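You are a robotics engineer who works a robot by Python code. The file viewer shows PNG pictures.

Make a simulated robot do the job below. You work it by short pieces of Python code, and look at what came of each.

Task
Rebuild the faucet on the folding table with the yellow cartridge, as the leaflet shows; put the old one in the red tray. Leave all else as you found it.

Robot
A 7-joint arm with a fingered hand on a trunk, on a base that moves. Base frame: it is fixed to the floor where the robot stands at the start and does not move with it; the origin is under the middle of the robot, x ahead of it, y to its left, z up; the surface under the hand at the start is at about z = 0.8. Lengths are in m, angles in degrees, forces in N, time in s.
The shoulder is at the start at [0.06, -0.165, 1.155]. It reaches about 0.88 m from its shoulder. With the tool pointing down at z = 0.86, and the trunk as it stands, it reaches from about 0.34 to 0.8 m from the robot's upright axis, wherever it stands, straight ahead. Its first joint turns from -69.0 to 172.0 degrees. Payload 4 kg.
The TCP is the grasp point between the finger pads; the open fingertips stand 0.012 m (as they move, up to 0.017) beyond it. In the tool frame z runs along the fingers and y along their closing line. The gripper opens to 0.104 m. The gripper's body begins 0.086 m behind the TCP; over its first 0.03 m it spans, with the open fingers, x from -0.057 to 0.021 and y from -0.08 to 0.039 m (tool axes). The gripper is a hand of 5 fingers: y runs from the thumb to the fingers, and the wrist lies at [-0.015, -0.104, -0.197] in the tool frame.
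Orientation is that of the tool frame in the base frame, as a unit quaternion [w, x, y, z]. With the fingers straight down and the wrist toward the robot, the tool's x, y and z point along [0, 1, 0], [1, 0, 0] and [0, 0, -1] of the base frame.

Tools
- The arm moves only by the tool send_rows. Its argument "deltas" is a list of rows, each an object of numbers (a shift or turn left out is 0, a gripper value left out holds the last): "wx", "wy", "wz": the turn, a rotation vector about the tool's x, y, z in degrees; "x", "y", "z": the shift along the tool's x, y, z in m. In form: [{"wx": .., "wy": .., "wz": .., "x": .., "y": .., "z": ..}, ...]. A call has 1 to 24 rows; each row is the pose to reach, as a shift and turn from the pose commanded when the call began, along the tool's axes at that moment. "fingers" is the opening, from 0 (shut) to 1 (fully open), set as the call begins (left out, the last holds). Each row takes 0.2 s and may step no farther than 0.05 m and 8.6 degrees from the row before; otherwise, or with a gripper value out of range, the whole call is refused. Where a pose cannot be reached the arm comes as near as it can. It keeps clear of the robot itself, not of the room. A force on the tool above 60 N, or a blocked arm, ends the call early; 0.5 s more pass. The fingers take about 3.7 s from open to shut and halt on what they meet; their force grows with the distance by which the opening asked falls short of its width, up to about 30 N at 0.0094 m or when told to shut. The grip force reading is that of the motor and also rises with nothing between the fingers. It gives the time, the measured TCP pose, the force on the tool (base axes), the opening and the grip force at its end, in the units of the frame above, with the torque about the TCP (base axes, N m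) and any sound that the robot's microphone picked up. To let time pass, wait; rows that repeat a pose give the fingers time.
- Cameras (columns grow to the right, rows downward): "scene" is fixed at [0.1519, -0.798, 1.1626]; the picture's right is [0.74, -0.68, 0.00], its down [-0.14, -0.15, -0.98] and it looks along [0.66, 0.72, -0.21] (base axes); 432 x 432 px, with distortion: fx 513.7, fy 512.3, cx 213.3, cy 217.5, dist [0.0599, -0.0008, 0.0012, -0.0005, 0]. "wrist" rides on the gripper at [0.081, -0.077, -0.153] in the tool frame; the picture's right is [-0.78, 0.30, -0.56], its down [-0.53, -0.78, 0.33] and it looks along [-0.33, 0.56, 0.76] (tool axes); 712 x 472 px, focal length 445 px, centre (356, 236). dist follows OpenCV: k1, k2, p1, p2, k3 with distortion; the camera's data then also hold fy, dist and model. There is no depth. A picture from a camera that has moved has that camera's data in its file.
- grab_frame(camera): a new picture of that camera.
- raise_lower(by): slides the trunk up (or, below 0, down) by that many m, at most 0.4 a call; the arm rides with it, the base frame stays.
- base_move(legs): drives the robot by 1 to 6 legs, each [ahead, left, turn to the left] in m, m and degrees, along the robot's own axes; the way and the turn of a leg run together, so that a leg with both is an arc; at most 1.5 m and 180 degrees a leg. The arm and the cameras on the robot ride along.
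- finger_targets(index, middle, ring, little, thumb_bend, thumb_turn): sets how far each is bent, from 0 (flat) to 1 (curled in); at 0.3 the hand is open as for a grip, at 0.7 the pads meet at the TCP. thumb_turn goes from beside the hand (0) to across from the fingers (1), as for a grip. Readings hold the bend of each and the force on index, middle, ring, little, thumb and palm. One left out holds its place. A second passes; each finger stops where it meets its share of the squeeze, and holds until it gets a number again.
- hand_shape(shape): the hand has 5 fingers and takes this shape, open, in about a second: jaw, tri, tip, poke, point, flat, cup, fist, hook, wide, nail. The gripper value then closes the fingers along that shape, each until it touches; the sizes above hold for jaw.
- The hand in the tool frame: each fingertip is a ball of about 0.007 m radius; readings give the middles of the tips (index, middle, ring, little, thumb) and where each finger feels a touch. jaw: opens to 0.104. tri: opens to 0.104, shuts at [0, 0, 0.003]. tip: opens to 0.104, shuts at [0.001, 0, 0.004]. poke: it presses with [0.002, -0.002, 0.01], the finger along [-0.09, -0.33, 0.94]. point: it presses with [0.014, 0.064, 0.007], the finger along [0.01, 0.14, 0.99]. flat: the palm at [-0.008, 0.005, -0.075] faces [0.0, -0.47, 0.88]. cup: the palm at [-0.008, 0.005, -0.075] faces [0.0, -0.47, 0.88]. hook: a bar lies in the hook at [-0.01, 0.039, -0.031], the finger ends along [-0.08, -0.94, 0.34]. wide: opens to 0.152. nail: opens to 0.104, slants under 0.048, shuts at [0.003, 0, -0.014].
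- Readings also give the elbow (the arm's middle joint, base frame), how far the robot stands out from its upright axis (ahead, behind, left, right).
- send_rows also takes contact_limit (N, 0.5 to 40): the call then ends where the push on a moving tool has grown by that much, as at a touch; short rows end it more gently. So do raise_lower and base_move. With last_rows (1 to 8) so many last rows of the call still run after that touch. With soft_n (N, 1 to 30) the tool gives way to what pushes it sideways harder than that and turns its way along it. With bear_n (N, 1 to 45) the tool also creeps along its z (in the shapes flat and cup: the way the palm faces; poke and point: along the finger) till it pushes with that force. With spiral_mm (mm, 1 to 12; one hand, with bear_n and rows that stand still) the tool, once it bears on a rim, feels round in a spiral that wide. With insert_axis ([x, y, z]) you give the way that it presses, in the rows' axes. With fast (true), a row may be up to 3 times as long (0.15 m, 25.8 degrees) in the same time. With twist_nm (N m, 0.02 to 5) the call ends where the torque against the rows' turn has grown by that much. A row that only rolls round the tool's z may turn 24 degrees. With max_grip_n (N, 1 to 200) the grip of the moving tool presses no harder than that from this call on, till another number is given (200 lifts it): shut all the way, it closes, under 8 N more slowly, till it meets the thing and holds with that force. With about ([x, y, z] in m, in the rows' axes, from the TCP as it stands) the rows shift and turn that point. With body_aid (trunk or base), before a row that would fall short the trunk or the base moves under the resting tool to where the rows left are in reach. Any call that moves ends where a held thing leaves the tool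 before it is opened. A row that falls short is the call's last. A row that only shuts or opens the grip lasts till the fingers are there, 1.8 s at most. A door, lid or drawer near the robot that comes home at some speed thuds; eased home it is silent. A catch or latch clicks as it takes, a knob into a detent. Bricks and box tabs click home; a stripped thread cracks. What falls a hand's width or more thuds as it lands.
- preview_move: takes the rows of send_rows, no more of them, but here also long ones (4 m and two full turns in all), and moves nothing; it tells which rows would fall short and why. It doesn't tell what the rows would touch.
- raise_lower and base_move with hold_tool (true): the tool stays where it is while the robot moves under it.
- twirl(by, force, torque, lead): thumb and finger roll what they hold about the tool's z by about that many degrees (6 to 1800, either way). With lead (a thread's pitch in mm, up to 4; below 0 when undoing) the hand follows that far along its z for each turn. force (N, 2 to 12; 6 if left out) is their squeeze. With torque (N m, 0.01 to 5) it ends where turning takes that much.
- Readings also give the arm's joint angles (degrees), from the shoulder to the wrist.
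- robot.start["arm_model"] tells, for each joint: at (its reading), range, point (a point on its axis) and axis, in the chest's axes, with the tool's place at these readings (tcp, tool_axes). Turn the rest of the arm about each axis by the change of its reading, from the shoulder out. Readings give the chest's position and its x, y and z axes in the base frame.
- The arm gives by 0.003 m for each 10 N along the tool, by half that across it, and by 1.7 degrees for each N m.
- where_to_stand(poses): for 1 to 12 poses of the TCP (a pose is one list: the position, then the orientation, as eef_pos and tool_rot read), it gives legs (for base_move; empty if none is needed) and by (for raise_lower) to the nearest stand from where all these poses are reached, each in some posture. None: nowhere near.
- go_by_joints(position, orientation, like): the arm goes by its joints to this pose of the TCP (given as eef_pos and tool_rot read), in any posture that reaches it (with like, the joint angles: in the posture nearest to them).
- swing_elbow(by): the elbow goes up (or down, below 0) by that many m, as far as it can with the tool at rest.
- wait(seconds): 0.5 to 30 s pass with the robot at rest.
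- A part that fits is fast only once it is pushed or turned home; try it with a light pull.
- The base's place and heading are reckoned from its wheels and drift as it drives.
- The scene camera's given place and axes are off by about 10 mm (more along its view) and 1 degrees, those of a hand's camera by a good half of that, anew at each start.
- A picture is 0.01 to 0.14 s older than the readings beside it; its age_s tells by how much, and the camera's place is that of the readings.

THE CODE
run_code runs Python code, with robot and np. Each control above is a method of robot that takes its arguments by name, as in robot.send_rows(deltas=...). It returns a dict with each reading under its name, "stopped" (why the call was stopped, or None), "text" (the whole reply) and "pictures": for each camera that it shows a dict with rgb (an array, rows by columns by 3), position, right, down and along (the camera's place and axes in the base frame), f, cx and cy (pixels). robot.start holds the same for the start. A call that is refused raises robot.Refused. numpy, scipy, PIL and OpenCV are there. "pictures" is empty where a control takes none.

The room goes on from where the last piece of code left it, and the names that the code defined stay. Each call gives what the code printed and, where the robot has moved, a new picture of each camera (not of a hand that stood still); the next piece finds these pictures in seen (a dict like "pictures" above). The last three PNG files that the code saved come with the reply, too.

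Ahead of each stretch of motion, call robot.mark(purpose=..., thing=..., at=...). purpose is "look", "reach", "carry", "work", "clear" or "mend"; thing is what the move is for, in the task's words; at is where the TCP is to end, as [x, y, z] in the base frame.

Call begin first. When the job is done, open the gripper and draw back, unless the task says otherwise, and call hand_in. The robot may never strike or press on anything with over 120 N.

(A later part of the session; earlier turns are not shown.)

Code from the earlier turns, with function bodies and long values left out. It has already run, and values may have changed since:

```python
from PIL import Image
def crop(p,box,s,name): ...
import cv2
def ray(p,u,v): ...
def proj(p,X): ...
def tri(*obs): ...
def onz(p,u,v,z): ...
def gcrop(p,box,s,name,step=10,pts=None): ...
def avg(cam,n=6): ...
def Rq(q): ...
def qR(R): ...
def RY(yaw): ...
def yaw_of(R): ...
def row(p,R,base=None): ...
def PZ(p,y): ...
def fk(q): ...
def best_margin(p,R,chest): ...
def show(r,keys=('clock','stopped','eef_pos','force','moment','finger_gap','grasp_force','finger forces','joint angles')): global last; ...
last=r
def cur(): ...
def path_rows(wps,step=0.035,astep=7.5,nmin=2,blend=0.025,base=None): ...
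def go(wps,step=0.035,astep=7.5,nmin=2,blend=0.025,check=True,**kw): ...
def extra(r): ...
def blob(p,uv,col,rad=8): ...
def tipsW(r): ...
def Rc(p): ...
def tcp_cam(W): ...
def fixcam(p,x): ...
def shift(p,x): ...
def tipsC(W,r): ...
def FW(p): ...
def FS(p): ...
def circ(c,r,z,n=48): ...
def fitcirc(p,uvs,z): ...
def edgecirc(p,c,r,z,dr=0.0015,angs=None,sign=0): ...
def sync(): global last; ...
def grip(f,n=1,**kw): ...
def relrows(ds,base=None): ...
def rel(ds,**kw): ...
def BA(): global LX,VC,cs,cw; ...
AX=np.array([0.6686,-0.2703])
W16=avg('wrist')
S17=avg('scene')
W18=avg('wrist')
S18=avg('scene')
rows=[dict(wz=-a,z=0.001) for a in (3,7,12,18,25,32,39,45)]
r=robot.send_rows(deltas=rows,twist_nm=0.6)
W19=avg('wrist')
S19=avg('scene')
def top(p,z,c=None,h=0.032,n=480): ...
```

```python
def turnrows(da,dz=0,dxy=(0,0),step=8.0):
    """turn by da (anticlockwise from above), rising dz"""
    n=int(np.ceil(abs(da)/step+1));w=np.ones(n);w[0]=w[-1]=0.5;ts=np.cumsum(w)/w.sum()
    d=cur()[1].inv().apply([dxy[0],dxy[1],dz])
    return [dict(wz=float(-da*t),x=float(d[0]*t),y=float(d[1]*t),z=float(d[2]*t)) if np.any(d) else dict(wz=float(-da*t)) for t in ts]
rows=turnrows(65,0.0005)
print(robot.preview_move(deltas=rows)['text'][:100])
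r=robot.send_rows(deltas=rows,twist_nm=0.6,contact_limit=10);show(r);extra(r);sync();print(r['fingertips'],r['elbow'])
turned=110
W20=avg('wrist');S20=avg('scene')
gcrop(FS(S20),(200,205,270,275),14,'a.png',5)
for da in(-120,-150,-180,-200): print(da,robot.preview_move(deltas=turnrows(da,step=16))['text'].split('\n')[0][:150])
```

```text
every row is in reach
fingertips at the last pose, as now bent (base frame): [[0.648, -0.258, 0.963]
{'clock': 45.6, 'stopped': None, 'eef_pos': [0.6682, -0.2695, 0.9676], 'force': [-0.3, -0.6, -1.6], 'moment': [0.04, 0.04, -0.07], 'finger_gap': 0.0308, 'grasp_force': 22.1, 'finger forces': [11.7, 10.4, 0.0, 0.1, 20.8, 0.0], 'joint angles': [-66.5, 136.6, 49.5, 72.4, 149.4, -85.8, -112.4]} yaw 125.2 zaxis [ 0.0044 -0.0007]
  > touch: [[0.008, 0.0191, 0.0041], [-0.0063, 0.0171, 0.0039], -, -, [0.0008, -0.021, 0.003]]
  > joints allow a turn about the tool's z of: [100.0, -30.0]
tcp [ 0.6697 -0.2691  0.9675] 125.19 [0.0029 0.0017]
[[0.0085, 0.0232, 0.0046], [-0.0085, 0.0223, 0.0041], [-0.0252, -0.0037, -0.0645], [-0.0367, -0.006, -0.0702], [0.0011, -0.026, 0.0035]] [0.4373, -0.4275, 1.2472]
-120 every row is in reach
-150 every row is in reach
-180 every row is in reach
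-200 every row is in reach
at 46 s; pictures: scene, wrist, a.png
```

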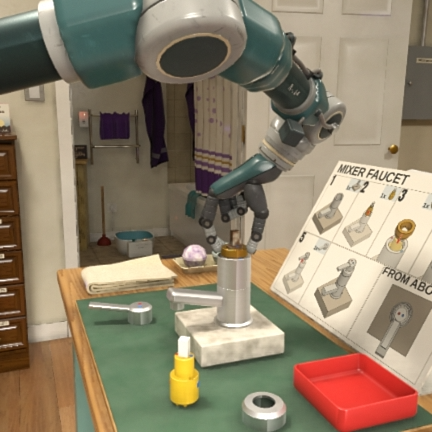

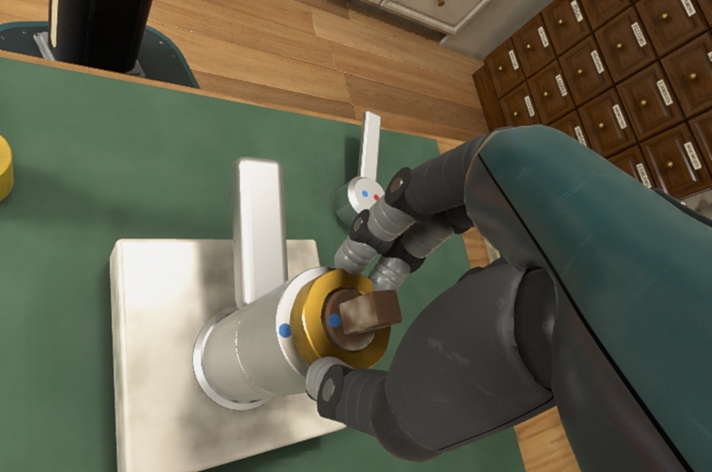

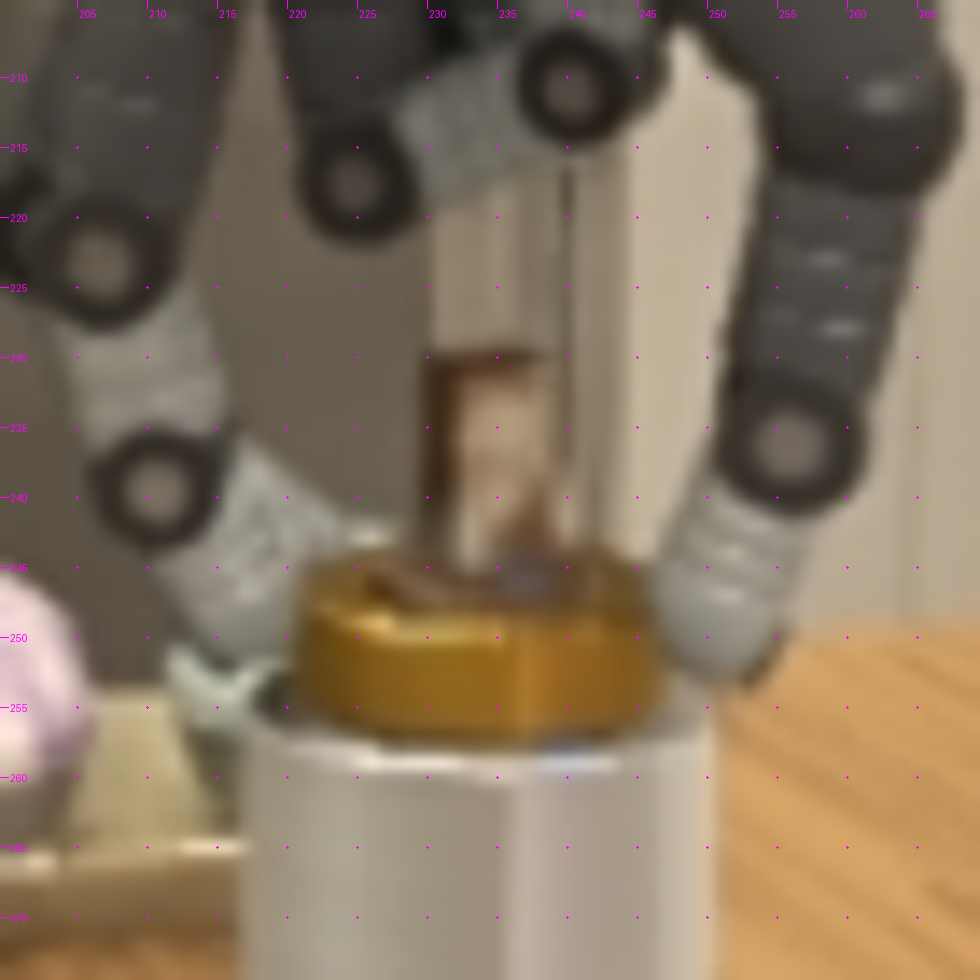

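```python
def back(da,f=0.52):
    rows=[{}]+turnrows(da,step=18)
    t=robot.preview_move(deltas=rows)['text']
    assert t.startswith('every'),t
    r=robot.send_rows(deltas=rows,fingers=f);show(r);extra(r);return sync()
def closeat(z,n=20,c=None):
    p,R=cur();c=AX if c is None else c
    r=rel([(c[0]-p[0],c[1]-p[1],z-p[2])],fingers=0,max_grip_n=n);print(r['fingertips']);return sync()
back(-180)
W21=avg('wrist');S21=avg('scene')
closeat(0.9655)
rows=turnrows(180,0.002,step=8.3)
print(len(rows),robot.preview_move(deltas=rows)['text'][:150])
gcrop(FS(S21),(200,205,270,275),14,'a.png',5)
Image.fromarray(np.hstack([top(FW(W),0.9655) for W in (W16,W20,W21)])).save('b.png')
```

```text
{'clock': 50.3, 'stopped': None, 'eef_pos': [0.6678, -0.2707, 0.9675], 'force': [-0.4, 0.3, -0.5], 'moment': [0.03, 0.01, 0.0], 'finger_gap': 0.0542, 'grasp_force': 0.1, 'finger forces': [0.0, 0.0, 0.0, 0.0, 0.0, 0.0], 'joint angles': [-49.9, 141.3, 39.4, 113.5, 76.4, -76.8, 123.8]} yaw -55.1 zaxis [0. 0.]
  > joints allow a turn about the tool's z of: [50.0, -210.0]
tcp [ 0.6685 -0.2705  0.9676] -55.07 [ 0.0007 -0.004 ]
{'clock': 51.0, 'stopped': None, 'eef_pos': [0.6674, -0.2695, 0.9646], 'force': [0.2, -0.6, 0.1], 'moment': [-0.01, 0.0, -0.02], 'finger_gap': 0.041, 'grasp_force': 0.0, 'finger forces': [0.0, 0.2, 0.0, 0.0, 0.0, 0.0], 'joint angles': [-50.3, 141.6, 39.2, 113.4, 76.2, -76.5, 123.9]} yaw -54.8 zaxis [-0.0013 -0.0025]
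  > joints allow a turn about the tool's z of: [50.0, -200.0]
[[0.0092, 0.0269, 0.003], [-0.0094, 0.0252, 0.004], [-0.0255, -0.0069, -0.0546], [-0.0367, -0.0093, -0.0624], [0.0, -0.0289, 0.0022]]
tcp [ 0.6682 -0.2706  0.9643] -54.81 [-0.0014 -0.0054]
23 every row is in reach
fingertips at the last pose, as now bent (base frame): [[0.646, -0.254, 0.963], [0.661, -0.245, 0.963], [0.693, -0.262, 1.022],
at 51 s; pictures: scene, wrist, a.png, b.png
```

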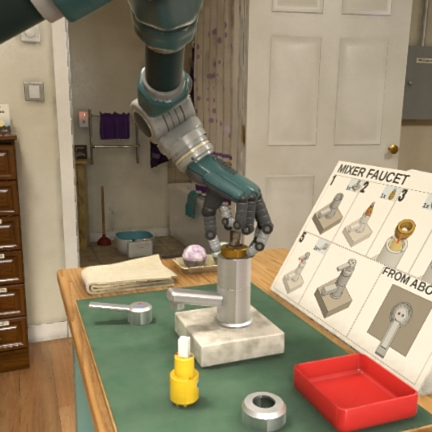

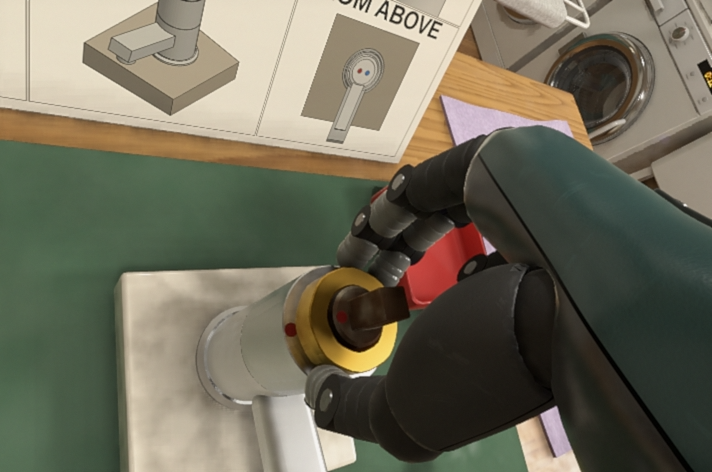

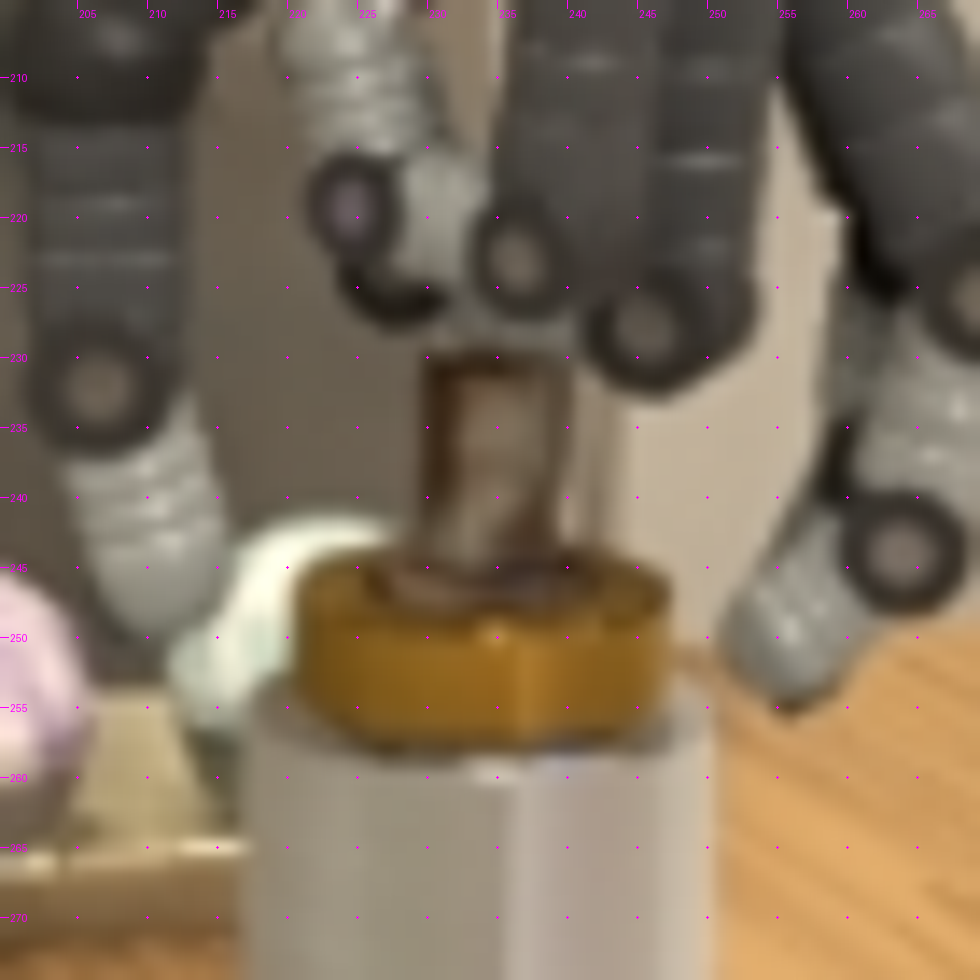

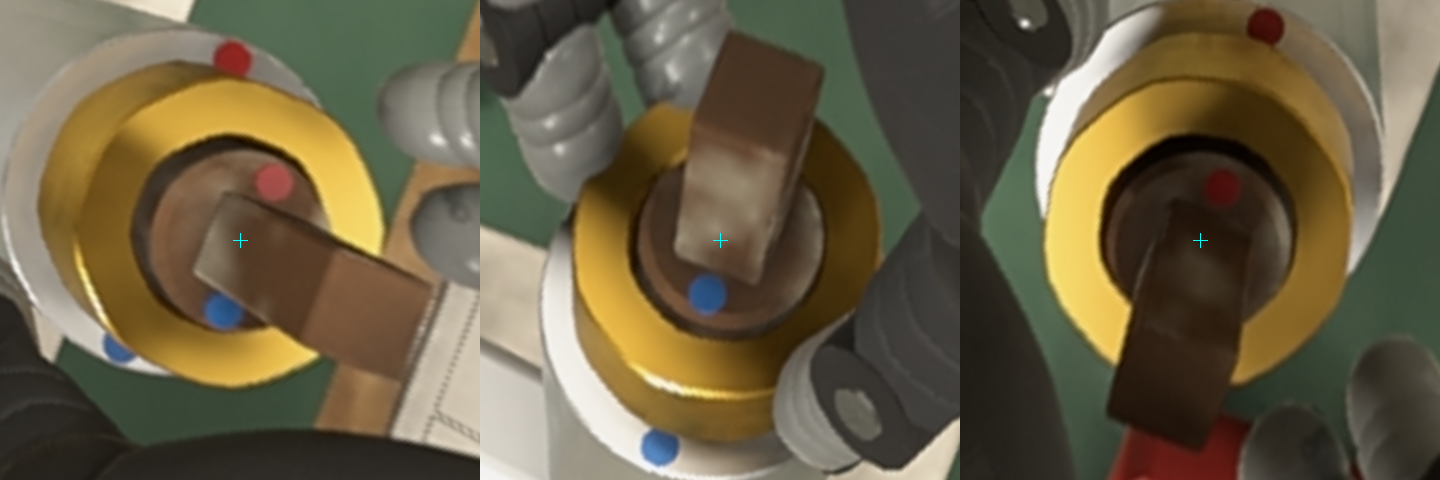

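```python
rows=[{}]+turnrows(180,0.002,step=8.3)
r=robot.send_rows(deltas=rows,twist_nm=0.6,contact_limit=12);show(r);extra(r);sync();print(r['fingertips'],r['elbow'])
W22=avg('wrist');S22=avg('scene')
gcrop(FS(S22),(200,205,270,275),14,'a.png',5)
Image.fromarray(np.hstack([top(FW(W),0.9655) for W in (W20,W22)])).save('b.png')
```

```text
{'clock': 56.4, 'stopped': None, 'eef_pos': [0.6672, -0.2707, 0.9666], 'force': [-4.4, -3.1, -0.7], 'moment': [-0.04, 0.01, 0.0], 'finger_gap': 0.03, 'grasp_force': 20.2, 'finger forces': [10.5, 10.1, 0.1, 0.0, 18.1, 0.0], 'joint angles': [-66.6, 136.8, 49.2, 72.1, 149.7, -85.9, -112.7]} yaw 125.3 zaxis [0.0013 0.0025]
  > touch: [[0.0058, 0.0185, 0.0043], [-0.0062, 0.0188, 0.0043], -, -, [0.0, -0.0198, 0.0028]]
  > joints allow a turn about the tool's z of: [100.0, -30.0]
tcp [ 0.668  -0.27    0.9658] 125.16 [0.0011 0.0031]
[[0.0091, 0.0223, 0.0043], [-0.009, 0.0228, 0.0038], [-0.0249, -0.0041, -0.0652], [-0.0372, -0.0058, -0.0703], [-0.0006, -0.0247, 0.0032]] [0.438, -0.4292, 1.2456]
at 56 s; pictures: scene, wrist, a.png, b.png
```

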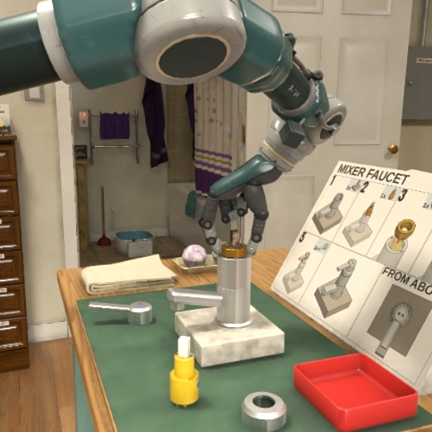

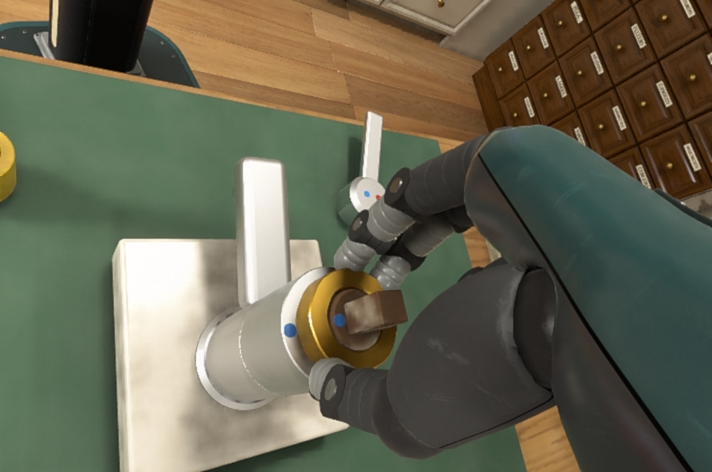

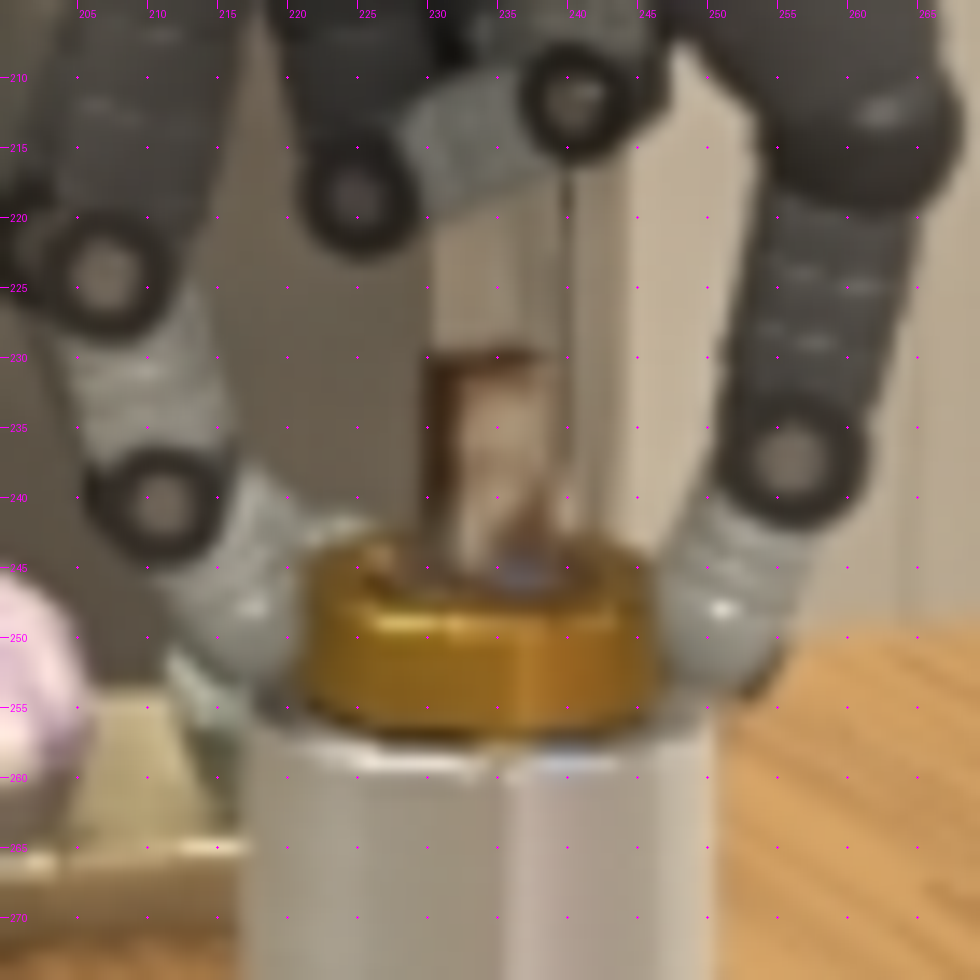

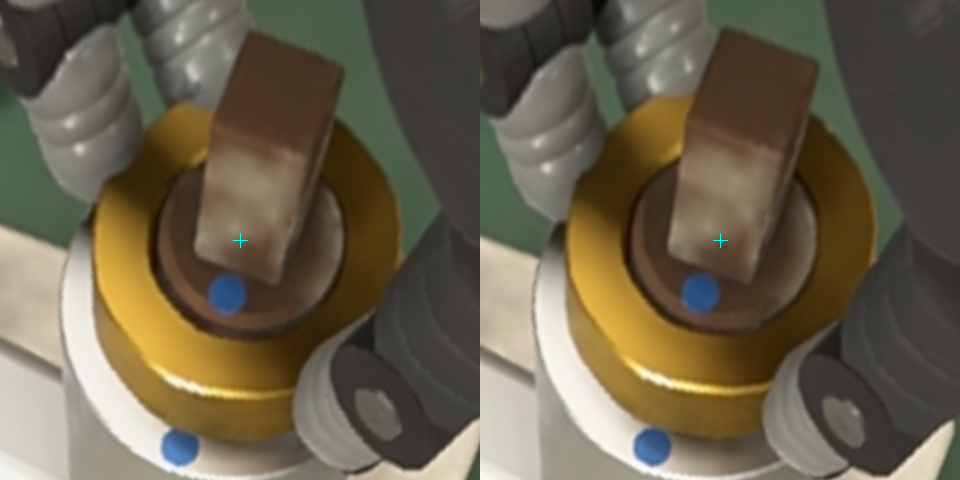

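```python
turned=290
r=rel([(0,0,0.0015),(0,0,0.003),(0,0,0.003),(0,0,0.003)],contact_limit=8);sync()
```

```text
{'clock': 57.3, 'stopped': None, 'eef_pos': [0.6673, -0.2708, 0.9671], 'force': [-4.7, -2.2, -5.6], 'moment': [-0.05, 0.01, -0.01], 'finger_gap': 0.0303, 'grasp_force': 20.5, 'finger forces': [10.2, 10.0, 0.1, 0.0, 17.6, 0.1], 'joint angles': [-66.4, 136.8, 49.1, 72.2, 149.6, -86.1, -112.5]} yaw 125.3 zaxis [-0.0013 -0.0025]
  > mean force: [-5.29, -2.0, -5.36]
  > touch: [[0.0067, 0.0183, 0.0038], [-0.0073, 0.0194, 0.0039], -, -, [0.0001, -0.0202, 0.0034]]
  > joints allow a turn about the tool's z of: [100.0, -30.0]
tcp [ 0.6686 -0.2698  0.9671] 125.33 [-0.0007  0.0006]
at 57 s; pictures: scene, wrist
```

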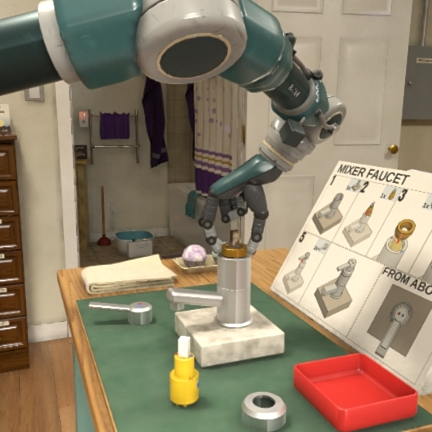

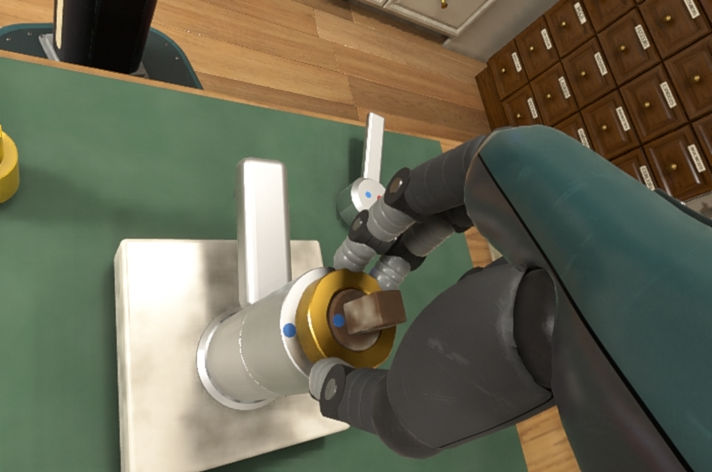

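```python
def back(da,dz=0,dxy=(0,0),f=0.5):
    rows=[{}]+turnrows(da,step=18)
    if dz or np.any(dxy):
        d=cur()[1].inv().apply([dxy[0],dxy[1],dz])
        rows=[{}]+turnrows(da-np.sign(da)*5,step=18)+[dict(wz=float(-da),x=float(d[0]),y=float(d[1]),z=float(d[2]))]
    t=robot.preview_move(deltas=rows)['text']
    assert t.startswith('every'),t
    r=robot.send_rows(deltas=rows,fingers=f);show(r,('clock','stopped','eef_pos','force','finger_gap'));extra(r);return sync()
def stroke(da,dz,pull=0,step=12,tw=0.6,cl=12):
    rows=turnrows(da,step=step)
    # the small rise goes in at the last, short rows
    n=len(rows)
    rows=turnrows(da-np.sign(da)*10,step=step)+[dict(wz=float(-da+np.sign(da)*4),z=-(dz+pull)/2)]+[dict(wz=float(-da),z=-(dz+pull))]*(3 if pull else 1)
    t=robot.preview_move(deltas=rows)['text']
    assert t.startswith('every'),t
    r=robot.send_rows(deltas=rows,twist_nm=tw,contact_limit=cl);show(r);extra(r);sync();return r
back(-180,-0.003)
grip(0,max_grip_n=16)
r=stroke(180,0.001,0.0025);turned+=180
W23=avg('wrist');S23=avg('scene')
gcrop(FS(S23),(200,205,270,275),14,'a.png',5)
```

```text
{'clock': 62.9, 'stopped': None, 'eef_pos': [0.6683, -0.2713, 0.9664], 'force': [0.1, 0.1, 0.1], 'finger_gap': 0.0518} yaw -55.0 zaxis [0. 0.]
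  > joints allow a turn about the tool's z of: [50.0, -210.0]
tcp [ 0.6691 -0.2712  0.9686] -55.02 [-0.0004 -0.0029]
{'clock': 64.4, 'stopped': None, 'eef_pos': [0.6697, -0.2705, 0.9683], 'force': [0.7, 0.1, -1.2], 'moment': [0.01, 0.01, 0.0], 'finger_gap': 0.0335, 'grasp_force': 16.2, 'finger forces': [7.6, 6.6, 0.0, 0.0, 15.0, 0.0], 'joint angles': [-50.7, 141.0, 40.2, 113.5, 75.9, -77.4, 123.6]} yaw -54.8 zaxis [0.0019 0.0006]
  > mean force: [0.45, -0.24, 0.17]
  > touch: [[0.0068, 0.0202, 0.0038], [-0.0064, 0.0196, 0.0039], -, -, [0.0005, -0.0195, 0.0029]]
  > joints allow a turn about the tool's z of: [50.0, -210.0]
[[0.0091, 0.0231, 0.0037], [-0.0092, 0.0235, 0.0036], [-0.0251, -0.0073, -0.0597], [-0.0356, -0.008, -0.0675], [0.0001, -0.0248, 0.0033]]
{'clock': 68.5, 'stopped': None, 'eef_pos': [0.6679, -0.2718, 0.9691], 'force': [-2.6, -1.9, -0.6], 'moment': [0.01, 0.09, -0.01], 'finger_gap': 0.0319, 'grasp_force': 15.7, 'finger forces': [9.5, 9.3, 0.0, 0.0, 15.2, 0.0], 'joint angles': [-67.1, 136.2, 50.6, 72.1, 149.0, -86.5, -112.2]} yaw 125.3 zaxis [0.0039 0.0075]
  > mean force: [-3.75, -1.78, 0.01]
  > touch: [[0.0069, 0.0196, 0.0038], [-0.0072, 0.0196, 0.0039], -, -, [-0.0013, -0.0194, 0.0027]]
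  > joints allow a turn about the tool's z of: [100.0, -30.0]
tcp [ 0.6682 -0.2702  0.9686] 125.17 [0.0028 0.0076]
at 69 s; pictures: scene, wrist, a.png
```

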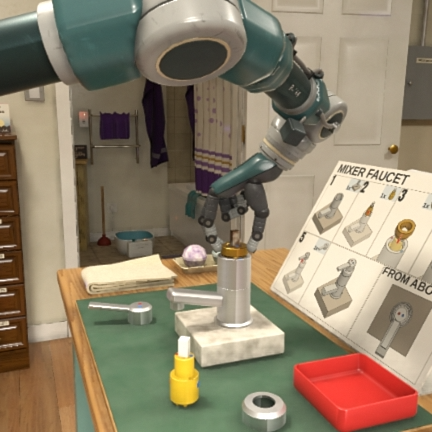

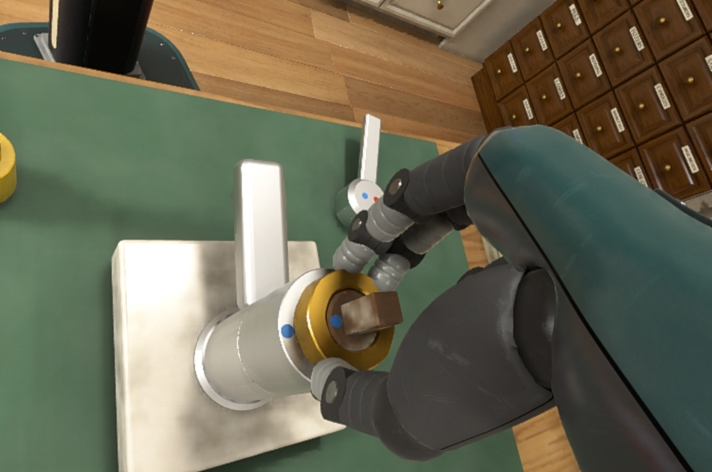

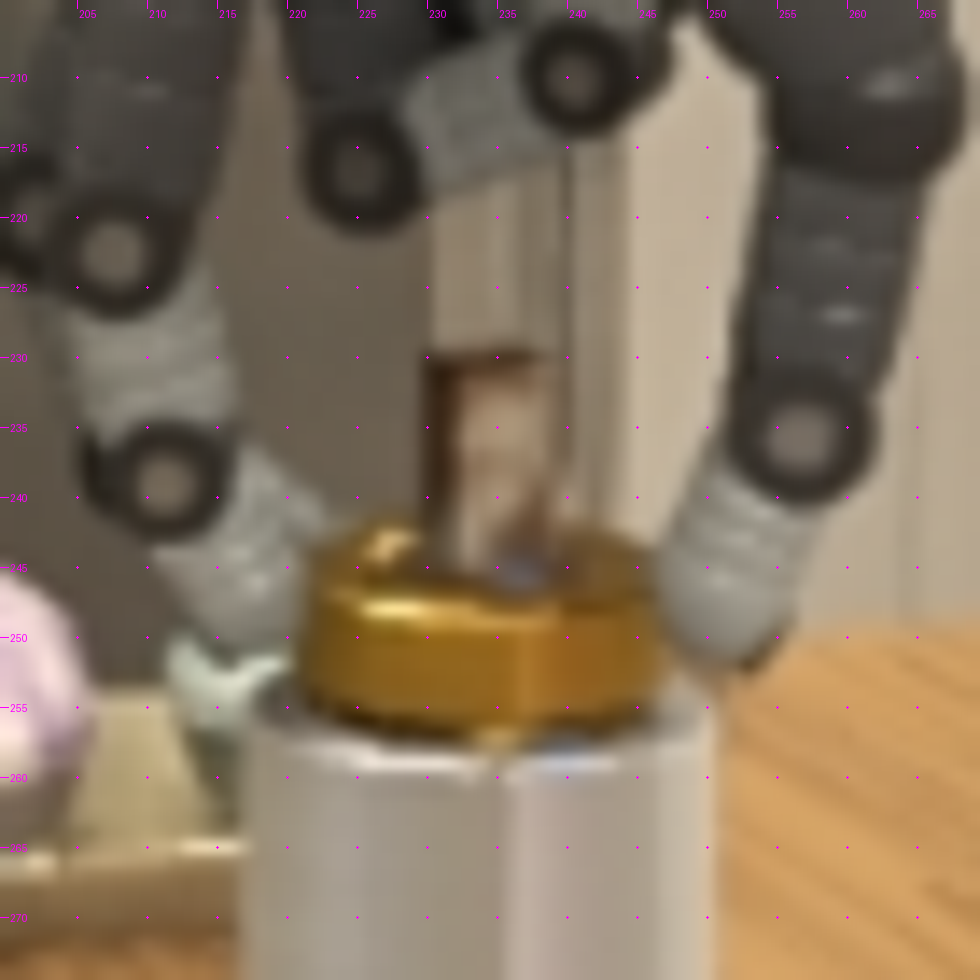

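```python
r=rel([(-0.0008,-0.0004,0.002*i) for i in range(1,6)],contact_limit=7);sync()
W24=avg('wrist');S24=avg('scene')
gcrop(FS(S24),(200,205,270,275),14,'a.png',5)
```

```text
{'clock': 69.8, 'stopped': "stopped in row 4: the force on the tool changed by as much as was asked; the commanded pose now lies on the row's line, as far along as the tool got", 'eef_pos': [0.6674, -0.2717, 0.9695], 'force': [-2.5, -2.3, -4.5], 'moment': [0.01, 0.04, -0.01], 'finger_gap': 0.0318, 'grasp_force': 16.5, 'finger forces': [9.3, 8.6, 0.1, 0.1, 15.4, 0.1], 'joint angles': [-66.9, 136.0, 50.6, 72.5, 148.8, -86.4, -111.8]} yaw 125.1 zaxis [-0.0006  0.0019]
  > touch: [[0.0068, 0.0191, 0.0044], [-0.0065, 0.0197, 0.0035], -, -, [-0.0016, -0.0199, 0.0028]]
  > joints allow a turn about the tool's z of: [100.0, -30.0]
  > stopped in row 4: the force on the tool changed by as much as was asked; the commanded pose now lies on the row's line, as far along as the tool got
tcp [ 0.6669 -0.2698  0.9686] 125.18 [-0.0001  0.0047]
at 70 s; pictures: scene, wrist, a.png
```

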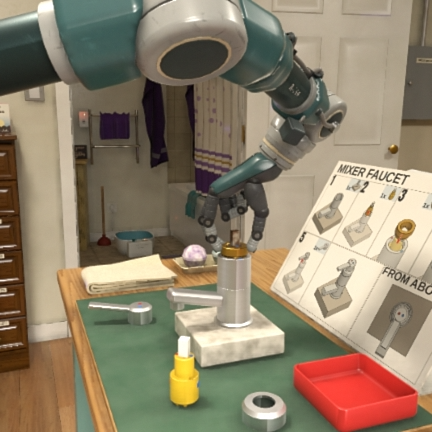

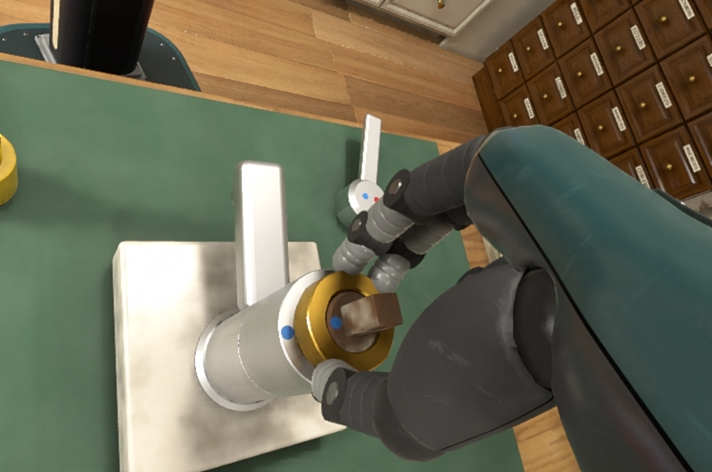

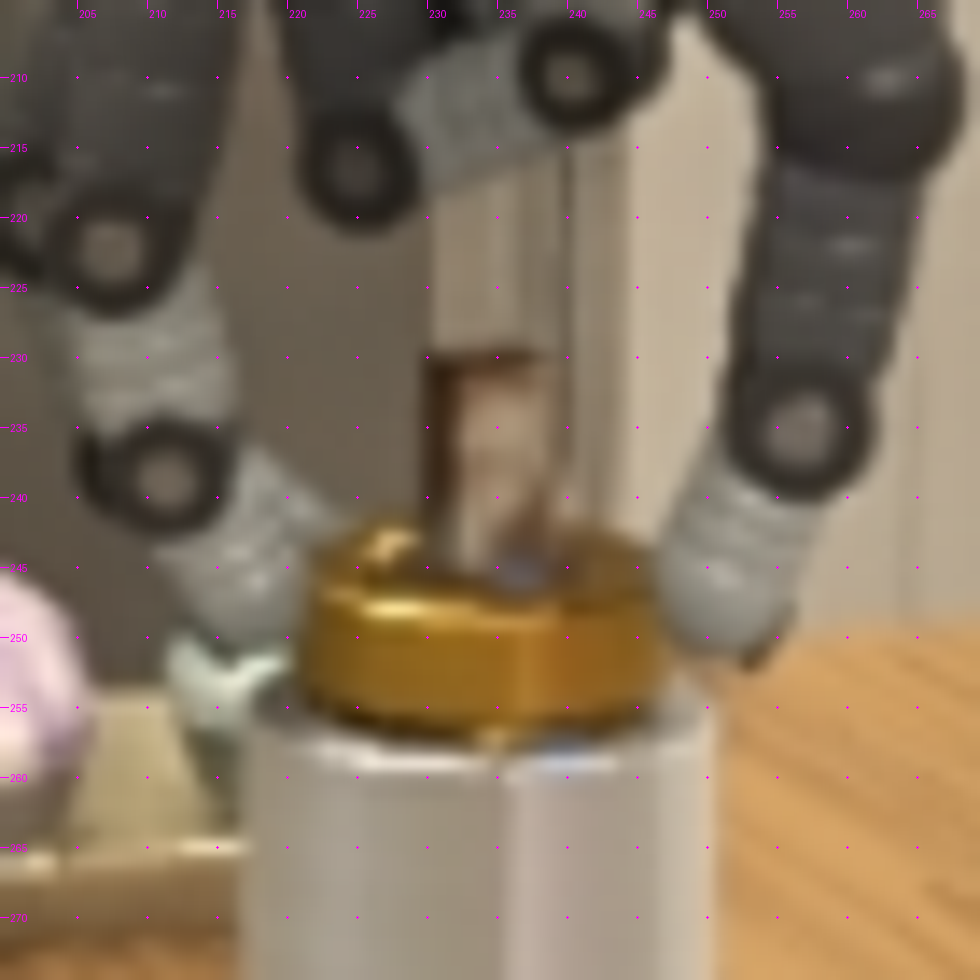

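```python
import re,ast
def cmdpos():
    t=robot.preview_move(deltas=[{}])['text'];T=np.array(ast.literal_eval(t[t.index('[['):t.index(']]')+2]))
    c=(T-Rq(last['tool_rot']).apply(np.array(last['fingertips']))).mean(0);print('cmd',c.round(4));return c
c=cmdpos()
back(-180,0.9665-c[2],AX-c[:2]+[-0.0003,0]);cmdpos()
grip(0,max_grip_n=16)
r=stroke(180,0.001,0.004);turned+=180;cmdpos()
W23=avg('wrist');S23=avg('scene')
gcrop(FS(S23),(200,205,270,275),14,'a.png',5)
```

```text
cmd [ 0.6681 -0.2706  0.9711]
{'clock': 75.5, 'stopped': None, 'eef_pos': [0.6689, -0.2692, 0.9662], 'force': [1.0, -0.4, 0.3], 'finger_gap': 0.0522} yaw -55.2 zaxis [0.0038 0.0012]
  > joints allow a turn about the tool's z of: [50.0, -200.0]
tcp [ 0.6697 -0.2691  0.9642] -55.21 [ 0.0029 -0.0018]
cmd [ 0.6686 -0.2705  0.966 ]
{'clock': 77.0, 'stopped': None, 'eef_pos': [0.6687, -0.2696, 0.966], 'force': [0.0, -1.5, 0.2], 'moment': [-0.02, 0.0, -0.02], 'finger_gap': 0.0349, 'grasp_force': 15.8, 'finger forces': [6.7, 8.0, 0.0, 0.1, 13.7, 0.0], 'joint angles': [-50.7, 141.5, 39.6, 113.6, 75.9, -76.9, 124.4]} yaw -55.0 zaxis [ 0.0031 -0.0032]
  > mean force: [0.09, -0.33, 0.05]
  > touch: [[0.0072, 0.0219, 0.0038], [-0.0066, 0.02, 0.0042], -, -, [0.0002, -0.0186, 0.0034]]
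  > joints allow a turn about the tool's z of: [50.0, -200.0]
[[0.0096, 0.0253, 0.0038], [-0.0094, 0.0251, 0.0043], [-0.0244, -0.0064, -0.0603], [-0.0358, -0.0074, -0.0655], [0.0001, -0.0247, 0.0028]]
{'clock': 81.2, 'stopped': None, 'eef_pos': [0.6679, -0.2711, 0.9676], 'force': [-1.1, -0.6, -11.0], 'moment': [-0.01, -0.01, -0.04], 'finger_gap': 0.0327, 'grasp_force': 16.0, 'finger forces': [6.4, 8.3, 0.1, 0.0, 13.3, 0.0], 'joint angles': [-67.3, 135.8, 51.4, 72.6, 148.2, -86.3, -111.5]} yaw 125.0 zaxis [0.0039 0.0075]
  > mean force: [-0.91, -1.57, -9.36]
  > touch: [[0.0066, 0.0191, 0.0037], [-0.007, 0.0193, 0.0035], -, -, [0.0014, -0.0203, 0.0036]]
  > joints allow a turn about the tool's z of: [100.0, -30.0]
tcp [ 0.67   -0.2695  0.9666] 125.05 [0.0035 0.0047]
cmd [ 0.6683 -0.2703  0.9708]
at 81 s; pictures: scene, wrist, a.png
```

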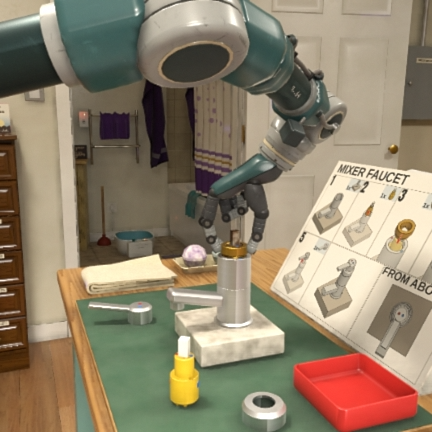

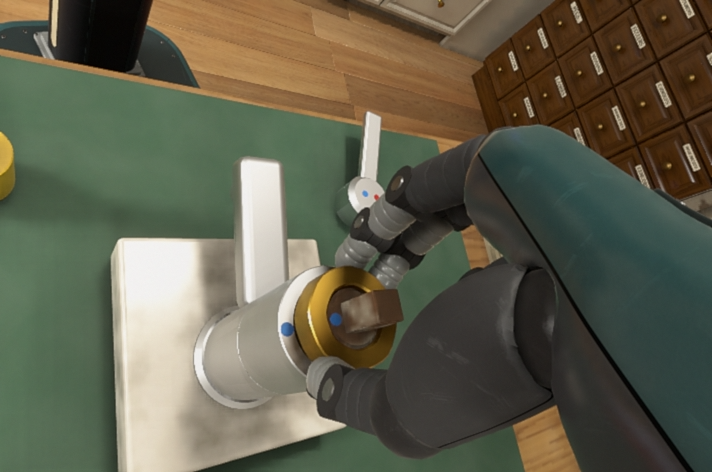

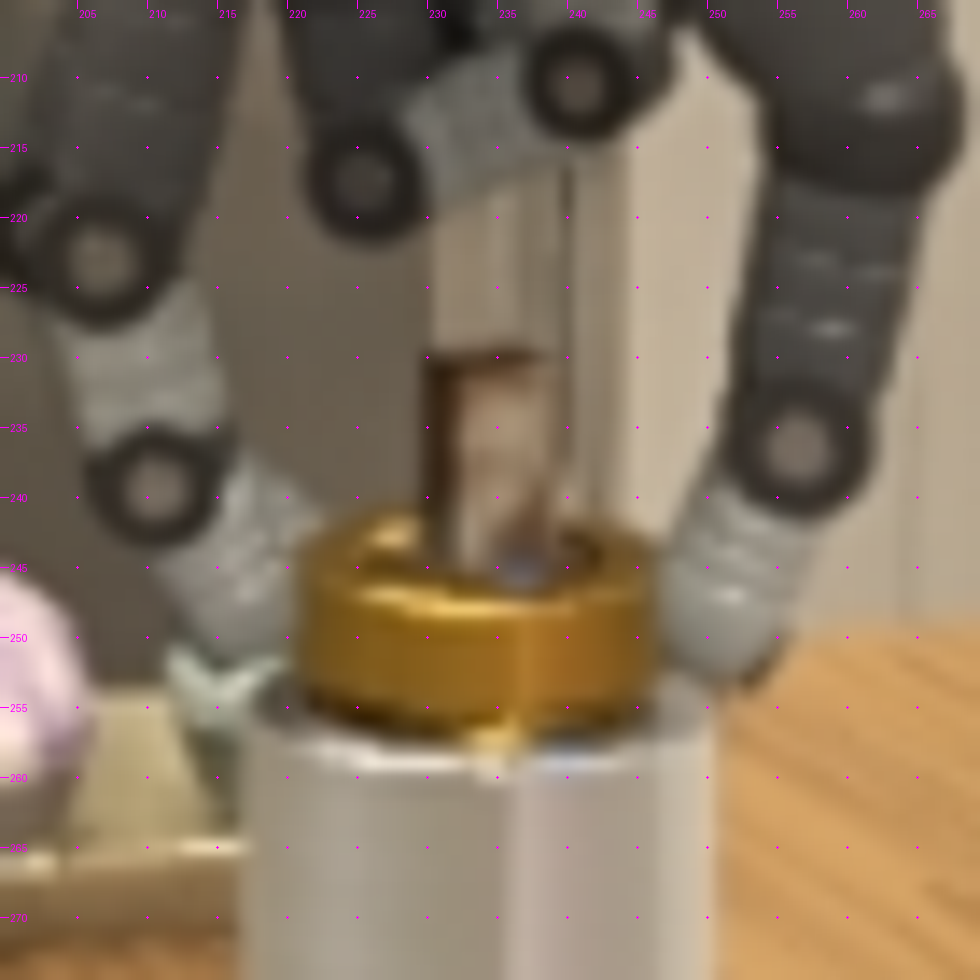

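```python
zg=0.9675
for i in range(2):
    c=cmdpos()
    back(-180,zg-c[2],AX-c[:2]+[-0.0003,0])
    grip(0,max_grip_n=16)
    r=stroke(180,0.001,0.0033);turned+=180;zg+=0.001
    print('turned',turned)
    if r['stopped'] or r['mean force'][2]>-2.5: break
W23=avg('wrist');S23=avg('scene')
gcrop(FS(S23),(200,205,270,275),14,'a.png',5)
```

```text
cmd [ 0.6683 -0.2703  0.9708]
{'clock': 87.2, 'stopped': None, 'eef_pos': [0.668, -0.2717, 0.9667], 'force': [0.1, -0.5, -0.7], 'finger_gap': 0.0517} yaw -55.1 zaxis [0.0019 0.0006]
  > joints allow a turn about the tool's z of: [50.0, -210.0]
tcp [ 0.6681 -0.2703  0.9666] -55.13 [ 0.0003 -0.0018]
{'clock': 88.7, 'stopped': None, 'eef_pos': [0.6682, -0.2719, 0.9664], 'force': [2.3, -1.2, 0.0], 'moment': [-0.05, -0.06, 0.02], 'finger_gap': 0.0344, 'grasp_force': 15.9, 'finger forces': [7.8, 8.2, 0.0, 0.0, 13.8, 0.1], 'joint angles': [-49.8, 141.9, 38.7, 113.7, 76.4, -76.1, 124.3]} yaw -54.8 zaxis [ 0.0012 -0.0038]
  > mean force: [0.58, -1.13, -0.03]
  > touch: [[0.0077, 0.0206, 0.004], [-0.0067, 0.0186, 0.0041], -, -, [0.0001, -0.0194, 0.0036]]
  > joints allow a turn about the tool's z of: [50.0, -210.0]
[[0.009, 0.024, 0.0045], [-0.009, 0.0227, 0.0047], [-0.0249, -0.0068, -0.06], [-0.0349, -0.0072, -0.0665], [0.0003, -0.025, 0.0033]]
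{'clock': 92.8, 'stopped': None, 'eef_pos': [0.6692, -0.2702, 0.9696], 'force': [0.0, 1.5, -10.2], 'moment': [0.0, 0.01, -0.04], 'finger_gap': 0.0326, 'grasp_force': 15.8, 'finger forces': [7.4, 8.3, 0.1, 0.0, 13.8, 0.0], 'joint angles': [-67.2, 135.9, 51.5, 72.7, 148.1, -86.3, -111.3]} yaw 125.3 zaxis [0.0038 0.0012]
  > mean force: [-0.64, 0.26, -8.1]
  > touch: [[0.0071, 0.0186, 0.0038], [-0.0074, 0.0183, 0.0033], -, -, [0.0016, -0.0212, 0.0033]]
  > joints allow a turn about the tool's z of: [100.0, -30.0]
tcp [ 0.6683 -0.2681  0.969 ] 125.12 [0.0034 0.0026]
turned 830
cmd [ 0.6681 -0.2703  0.9722]
{'clock': 98.9, 'stopped': None, 'eef_pos': [0.6684, -0.2706, 0.9676], 'force': [-0.6, -0.5, 0.2], 'finger_gap': 0.0515} yaw -55.0 zaxis [0.0013 0.0025]
  > joints allow a turn about the tool's z of: [50.0, -210.0]
tcp [ 0.6686 -0.2699  0.9688] -55.01 [-0.0019 -0.001 ]
{'clock': 100.4, 'stopped': None, 'eef_pos': [0.6681, -0.2702, 0.9675], 'force': [0.0, -1.1, 0.8], 'moment': [-0.02, -0.03, 0.01], 'finger_gap': 0.034, 'grasp_force': 15.7, 'finger forces': [7.7, 8.3, 0.0, 0.0, 14.6, 0.0], 'joint angles': [-51.9, 139.8, 42.1, 113.6, 75.1, -78.8, 123.2]} yaw -54.7 zaxis [-0.0019 -0.0006]
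  > mean force: [0.16, -0.36, 0.05]
  > touch: [[0.0075, 0.0208, 0.0048], [-0.0062, 0.0212, 0.0045], -, -, [0.0004, -0.0178, 0.0028]]
  > joints allow a turn about the tool's z of: [50.0, -210.0]
[[0.0085, 0.0244, 0.0039], [-0.009, 0.0253, 0.0045], [-0.0255, -0.0073, -0.0595], [-0.0355, -0.0082, -0.0659], [-0.0005, -0.0243, 0.0029]]
{'clock': 104.6, 'stopped': None, 'eef_pos': [0.6688, -0.2709, 0.9704], 'force': [0.2, -0.7, -7.0], 'moment': [0.02, 0.01, -0.02], 'finger_gap': 0.0318, 'grasp_force': 15.9, 'finger forces': [6.3, 7.3, 0.0, 0.0, 14.3, 0.0], 'joint angles': [-66.5, 136.2, 50.1, 72.4, 149.3, -86.2, -111.9]} yaw 124.8 zaxis [-0.0018  0.0057]
  > mean force: [0.29, -0.81, -6.4]
  > touch: [[0.0072, 0.0189, 0.0047], [-0.0058, 0.0208, 0.0034], -, -, [-0.0005, -0.0203, 0.0027]]
  > joints allow a turn about the tool's z of: [100.0, -30.0]
tcp [ 0.6701 -0.2697  0.9699] 124.92 [0.0019 0.0066]
turned 1010
at 105 s; pictures: scene, wrist, a.png
```

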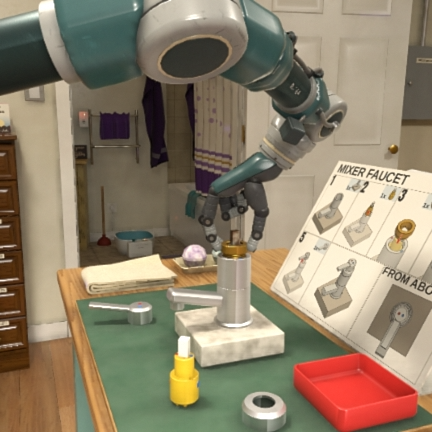

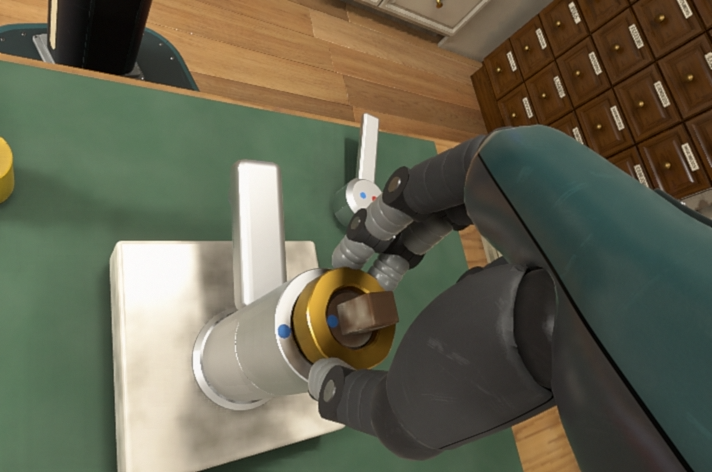

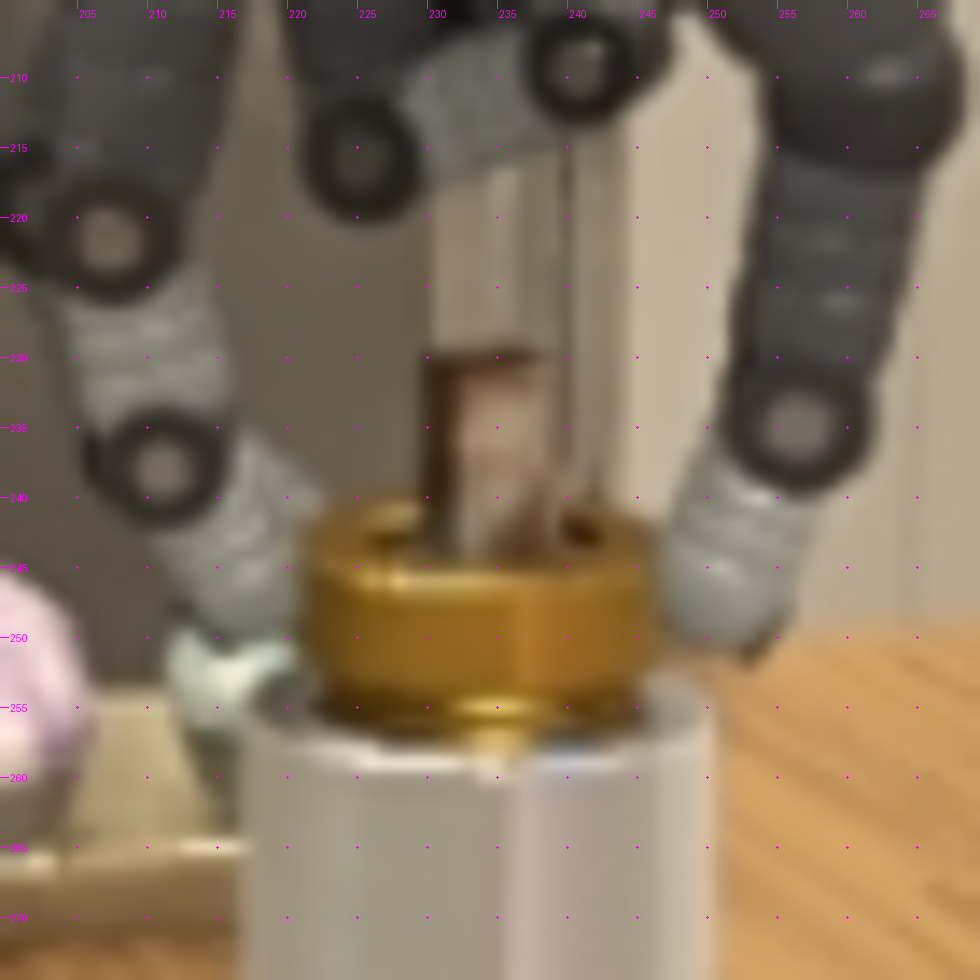

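```python
for i in range(2):
    c=cmdpos()
    back(-180,zg-c[2],AX-c[:2]+[-0.0003,0])
    grip(0,max_grip_n=16)
    r=stroke(180,0.001,0.0033);turned+=180;zg+=0.001
    print('turned',turned)
    if r['stopped'] or r['mean force'][2]>-3: break
W23=avg('wrist');S23=avg('scene')
gcrop(FS(S23),(200,205,270,275),14,'a.png',5)
```

```text
cmd [ 0.668  -0.2703  0.9731]
{'clock': 110.8, 'stopped': None, 'eef_pos': [0.6693, -0.2696, 0.9689], 'force': [0.7, 0.3, 0.0], 'finger_gap': 0.0511} yaw -54.8 zaxis [0.0038 0.0012]
  > joints allow a turn about the tool's z of: [50.0, -200.0]
tcp [ 0.6697 -0.2691  0.9686] -54.89 [ 0.0023 -0.0017]
{'clock': 112.3, 'stopped': None, 'eef_pos': [0.6701, -0.2695, 0.9699], 'force': [0.7, -0.2, -0.4], 'moment': [-0.02, -0.04, 0.0], 'finger_gap': 0.0344, 'grasp_force': 11.1, 'finger forces': [4.3, 6.6, 0.1, 0.0, 9.9, 0.0], 'joint angles': [-50.3, 141.2, 39.9, 113.3, 76.2, -76.9, 123.5]} yaw -54.7 zaxis [ 0.0025 -0.0013]
  > mean force: [0.36, -0.72, -0.03]
  > touch: [[0.0068, 0.0179, 0.0039], [-0.0071, 0.0201, 0.0037], -, -, [0.0001, -0.0213, 0.0027]]
  > joints allow a turn about the tool's z of: [50.0, -200.0]
[[0.0089, 0.023, 0.0043], [-0.0093, 0.0243, 0.0044], [-0.0249, -0.0072, -0.0602], [-0.0365, -0.0073, -0.0663], [0.0, -0.0259, 0.0035]]
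{'clock': 116.6, 'stopped': None, 'eef_pos': [0.6686, -0.2695, 0.9732], 'force': [-0.4, -0.3, -1.6], 'moment': [-0.01, 0.04, 0.01], 'finger_gap': 0.0325, 'grasp_force': 15.9, 'finger forces': [6.6, 9.7, 0.0, 0.0, 15.5, 0.1], 'joint angles': [-66.9, 136.2, 51.2, 72.3, 148.4, -86.8, -111.4]} yaw 125.2 zaxis [ 0.0006 -0.0019]
  > mean force: [-0.88, -0.82, -1.55]
  > touch: [[0.0073, 0.018, 0.0046], [-0.0068, 0.0204, 0.004], -, -, [-0.0012, -0.0209, 0.0033]]
  > joints allow a turn about the tool's z of: [100.0, -30.0]
tcp [ 0.669  -0.2688  0.9733] 125.11 [0.0046 0.0005]
turned 1190
at 117 s; pictures: scene, wrist, a.png
```

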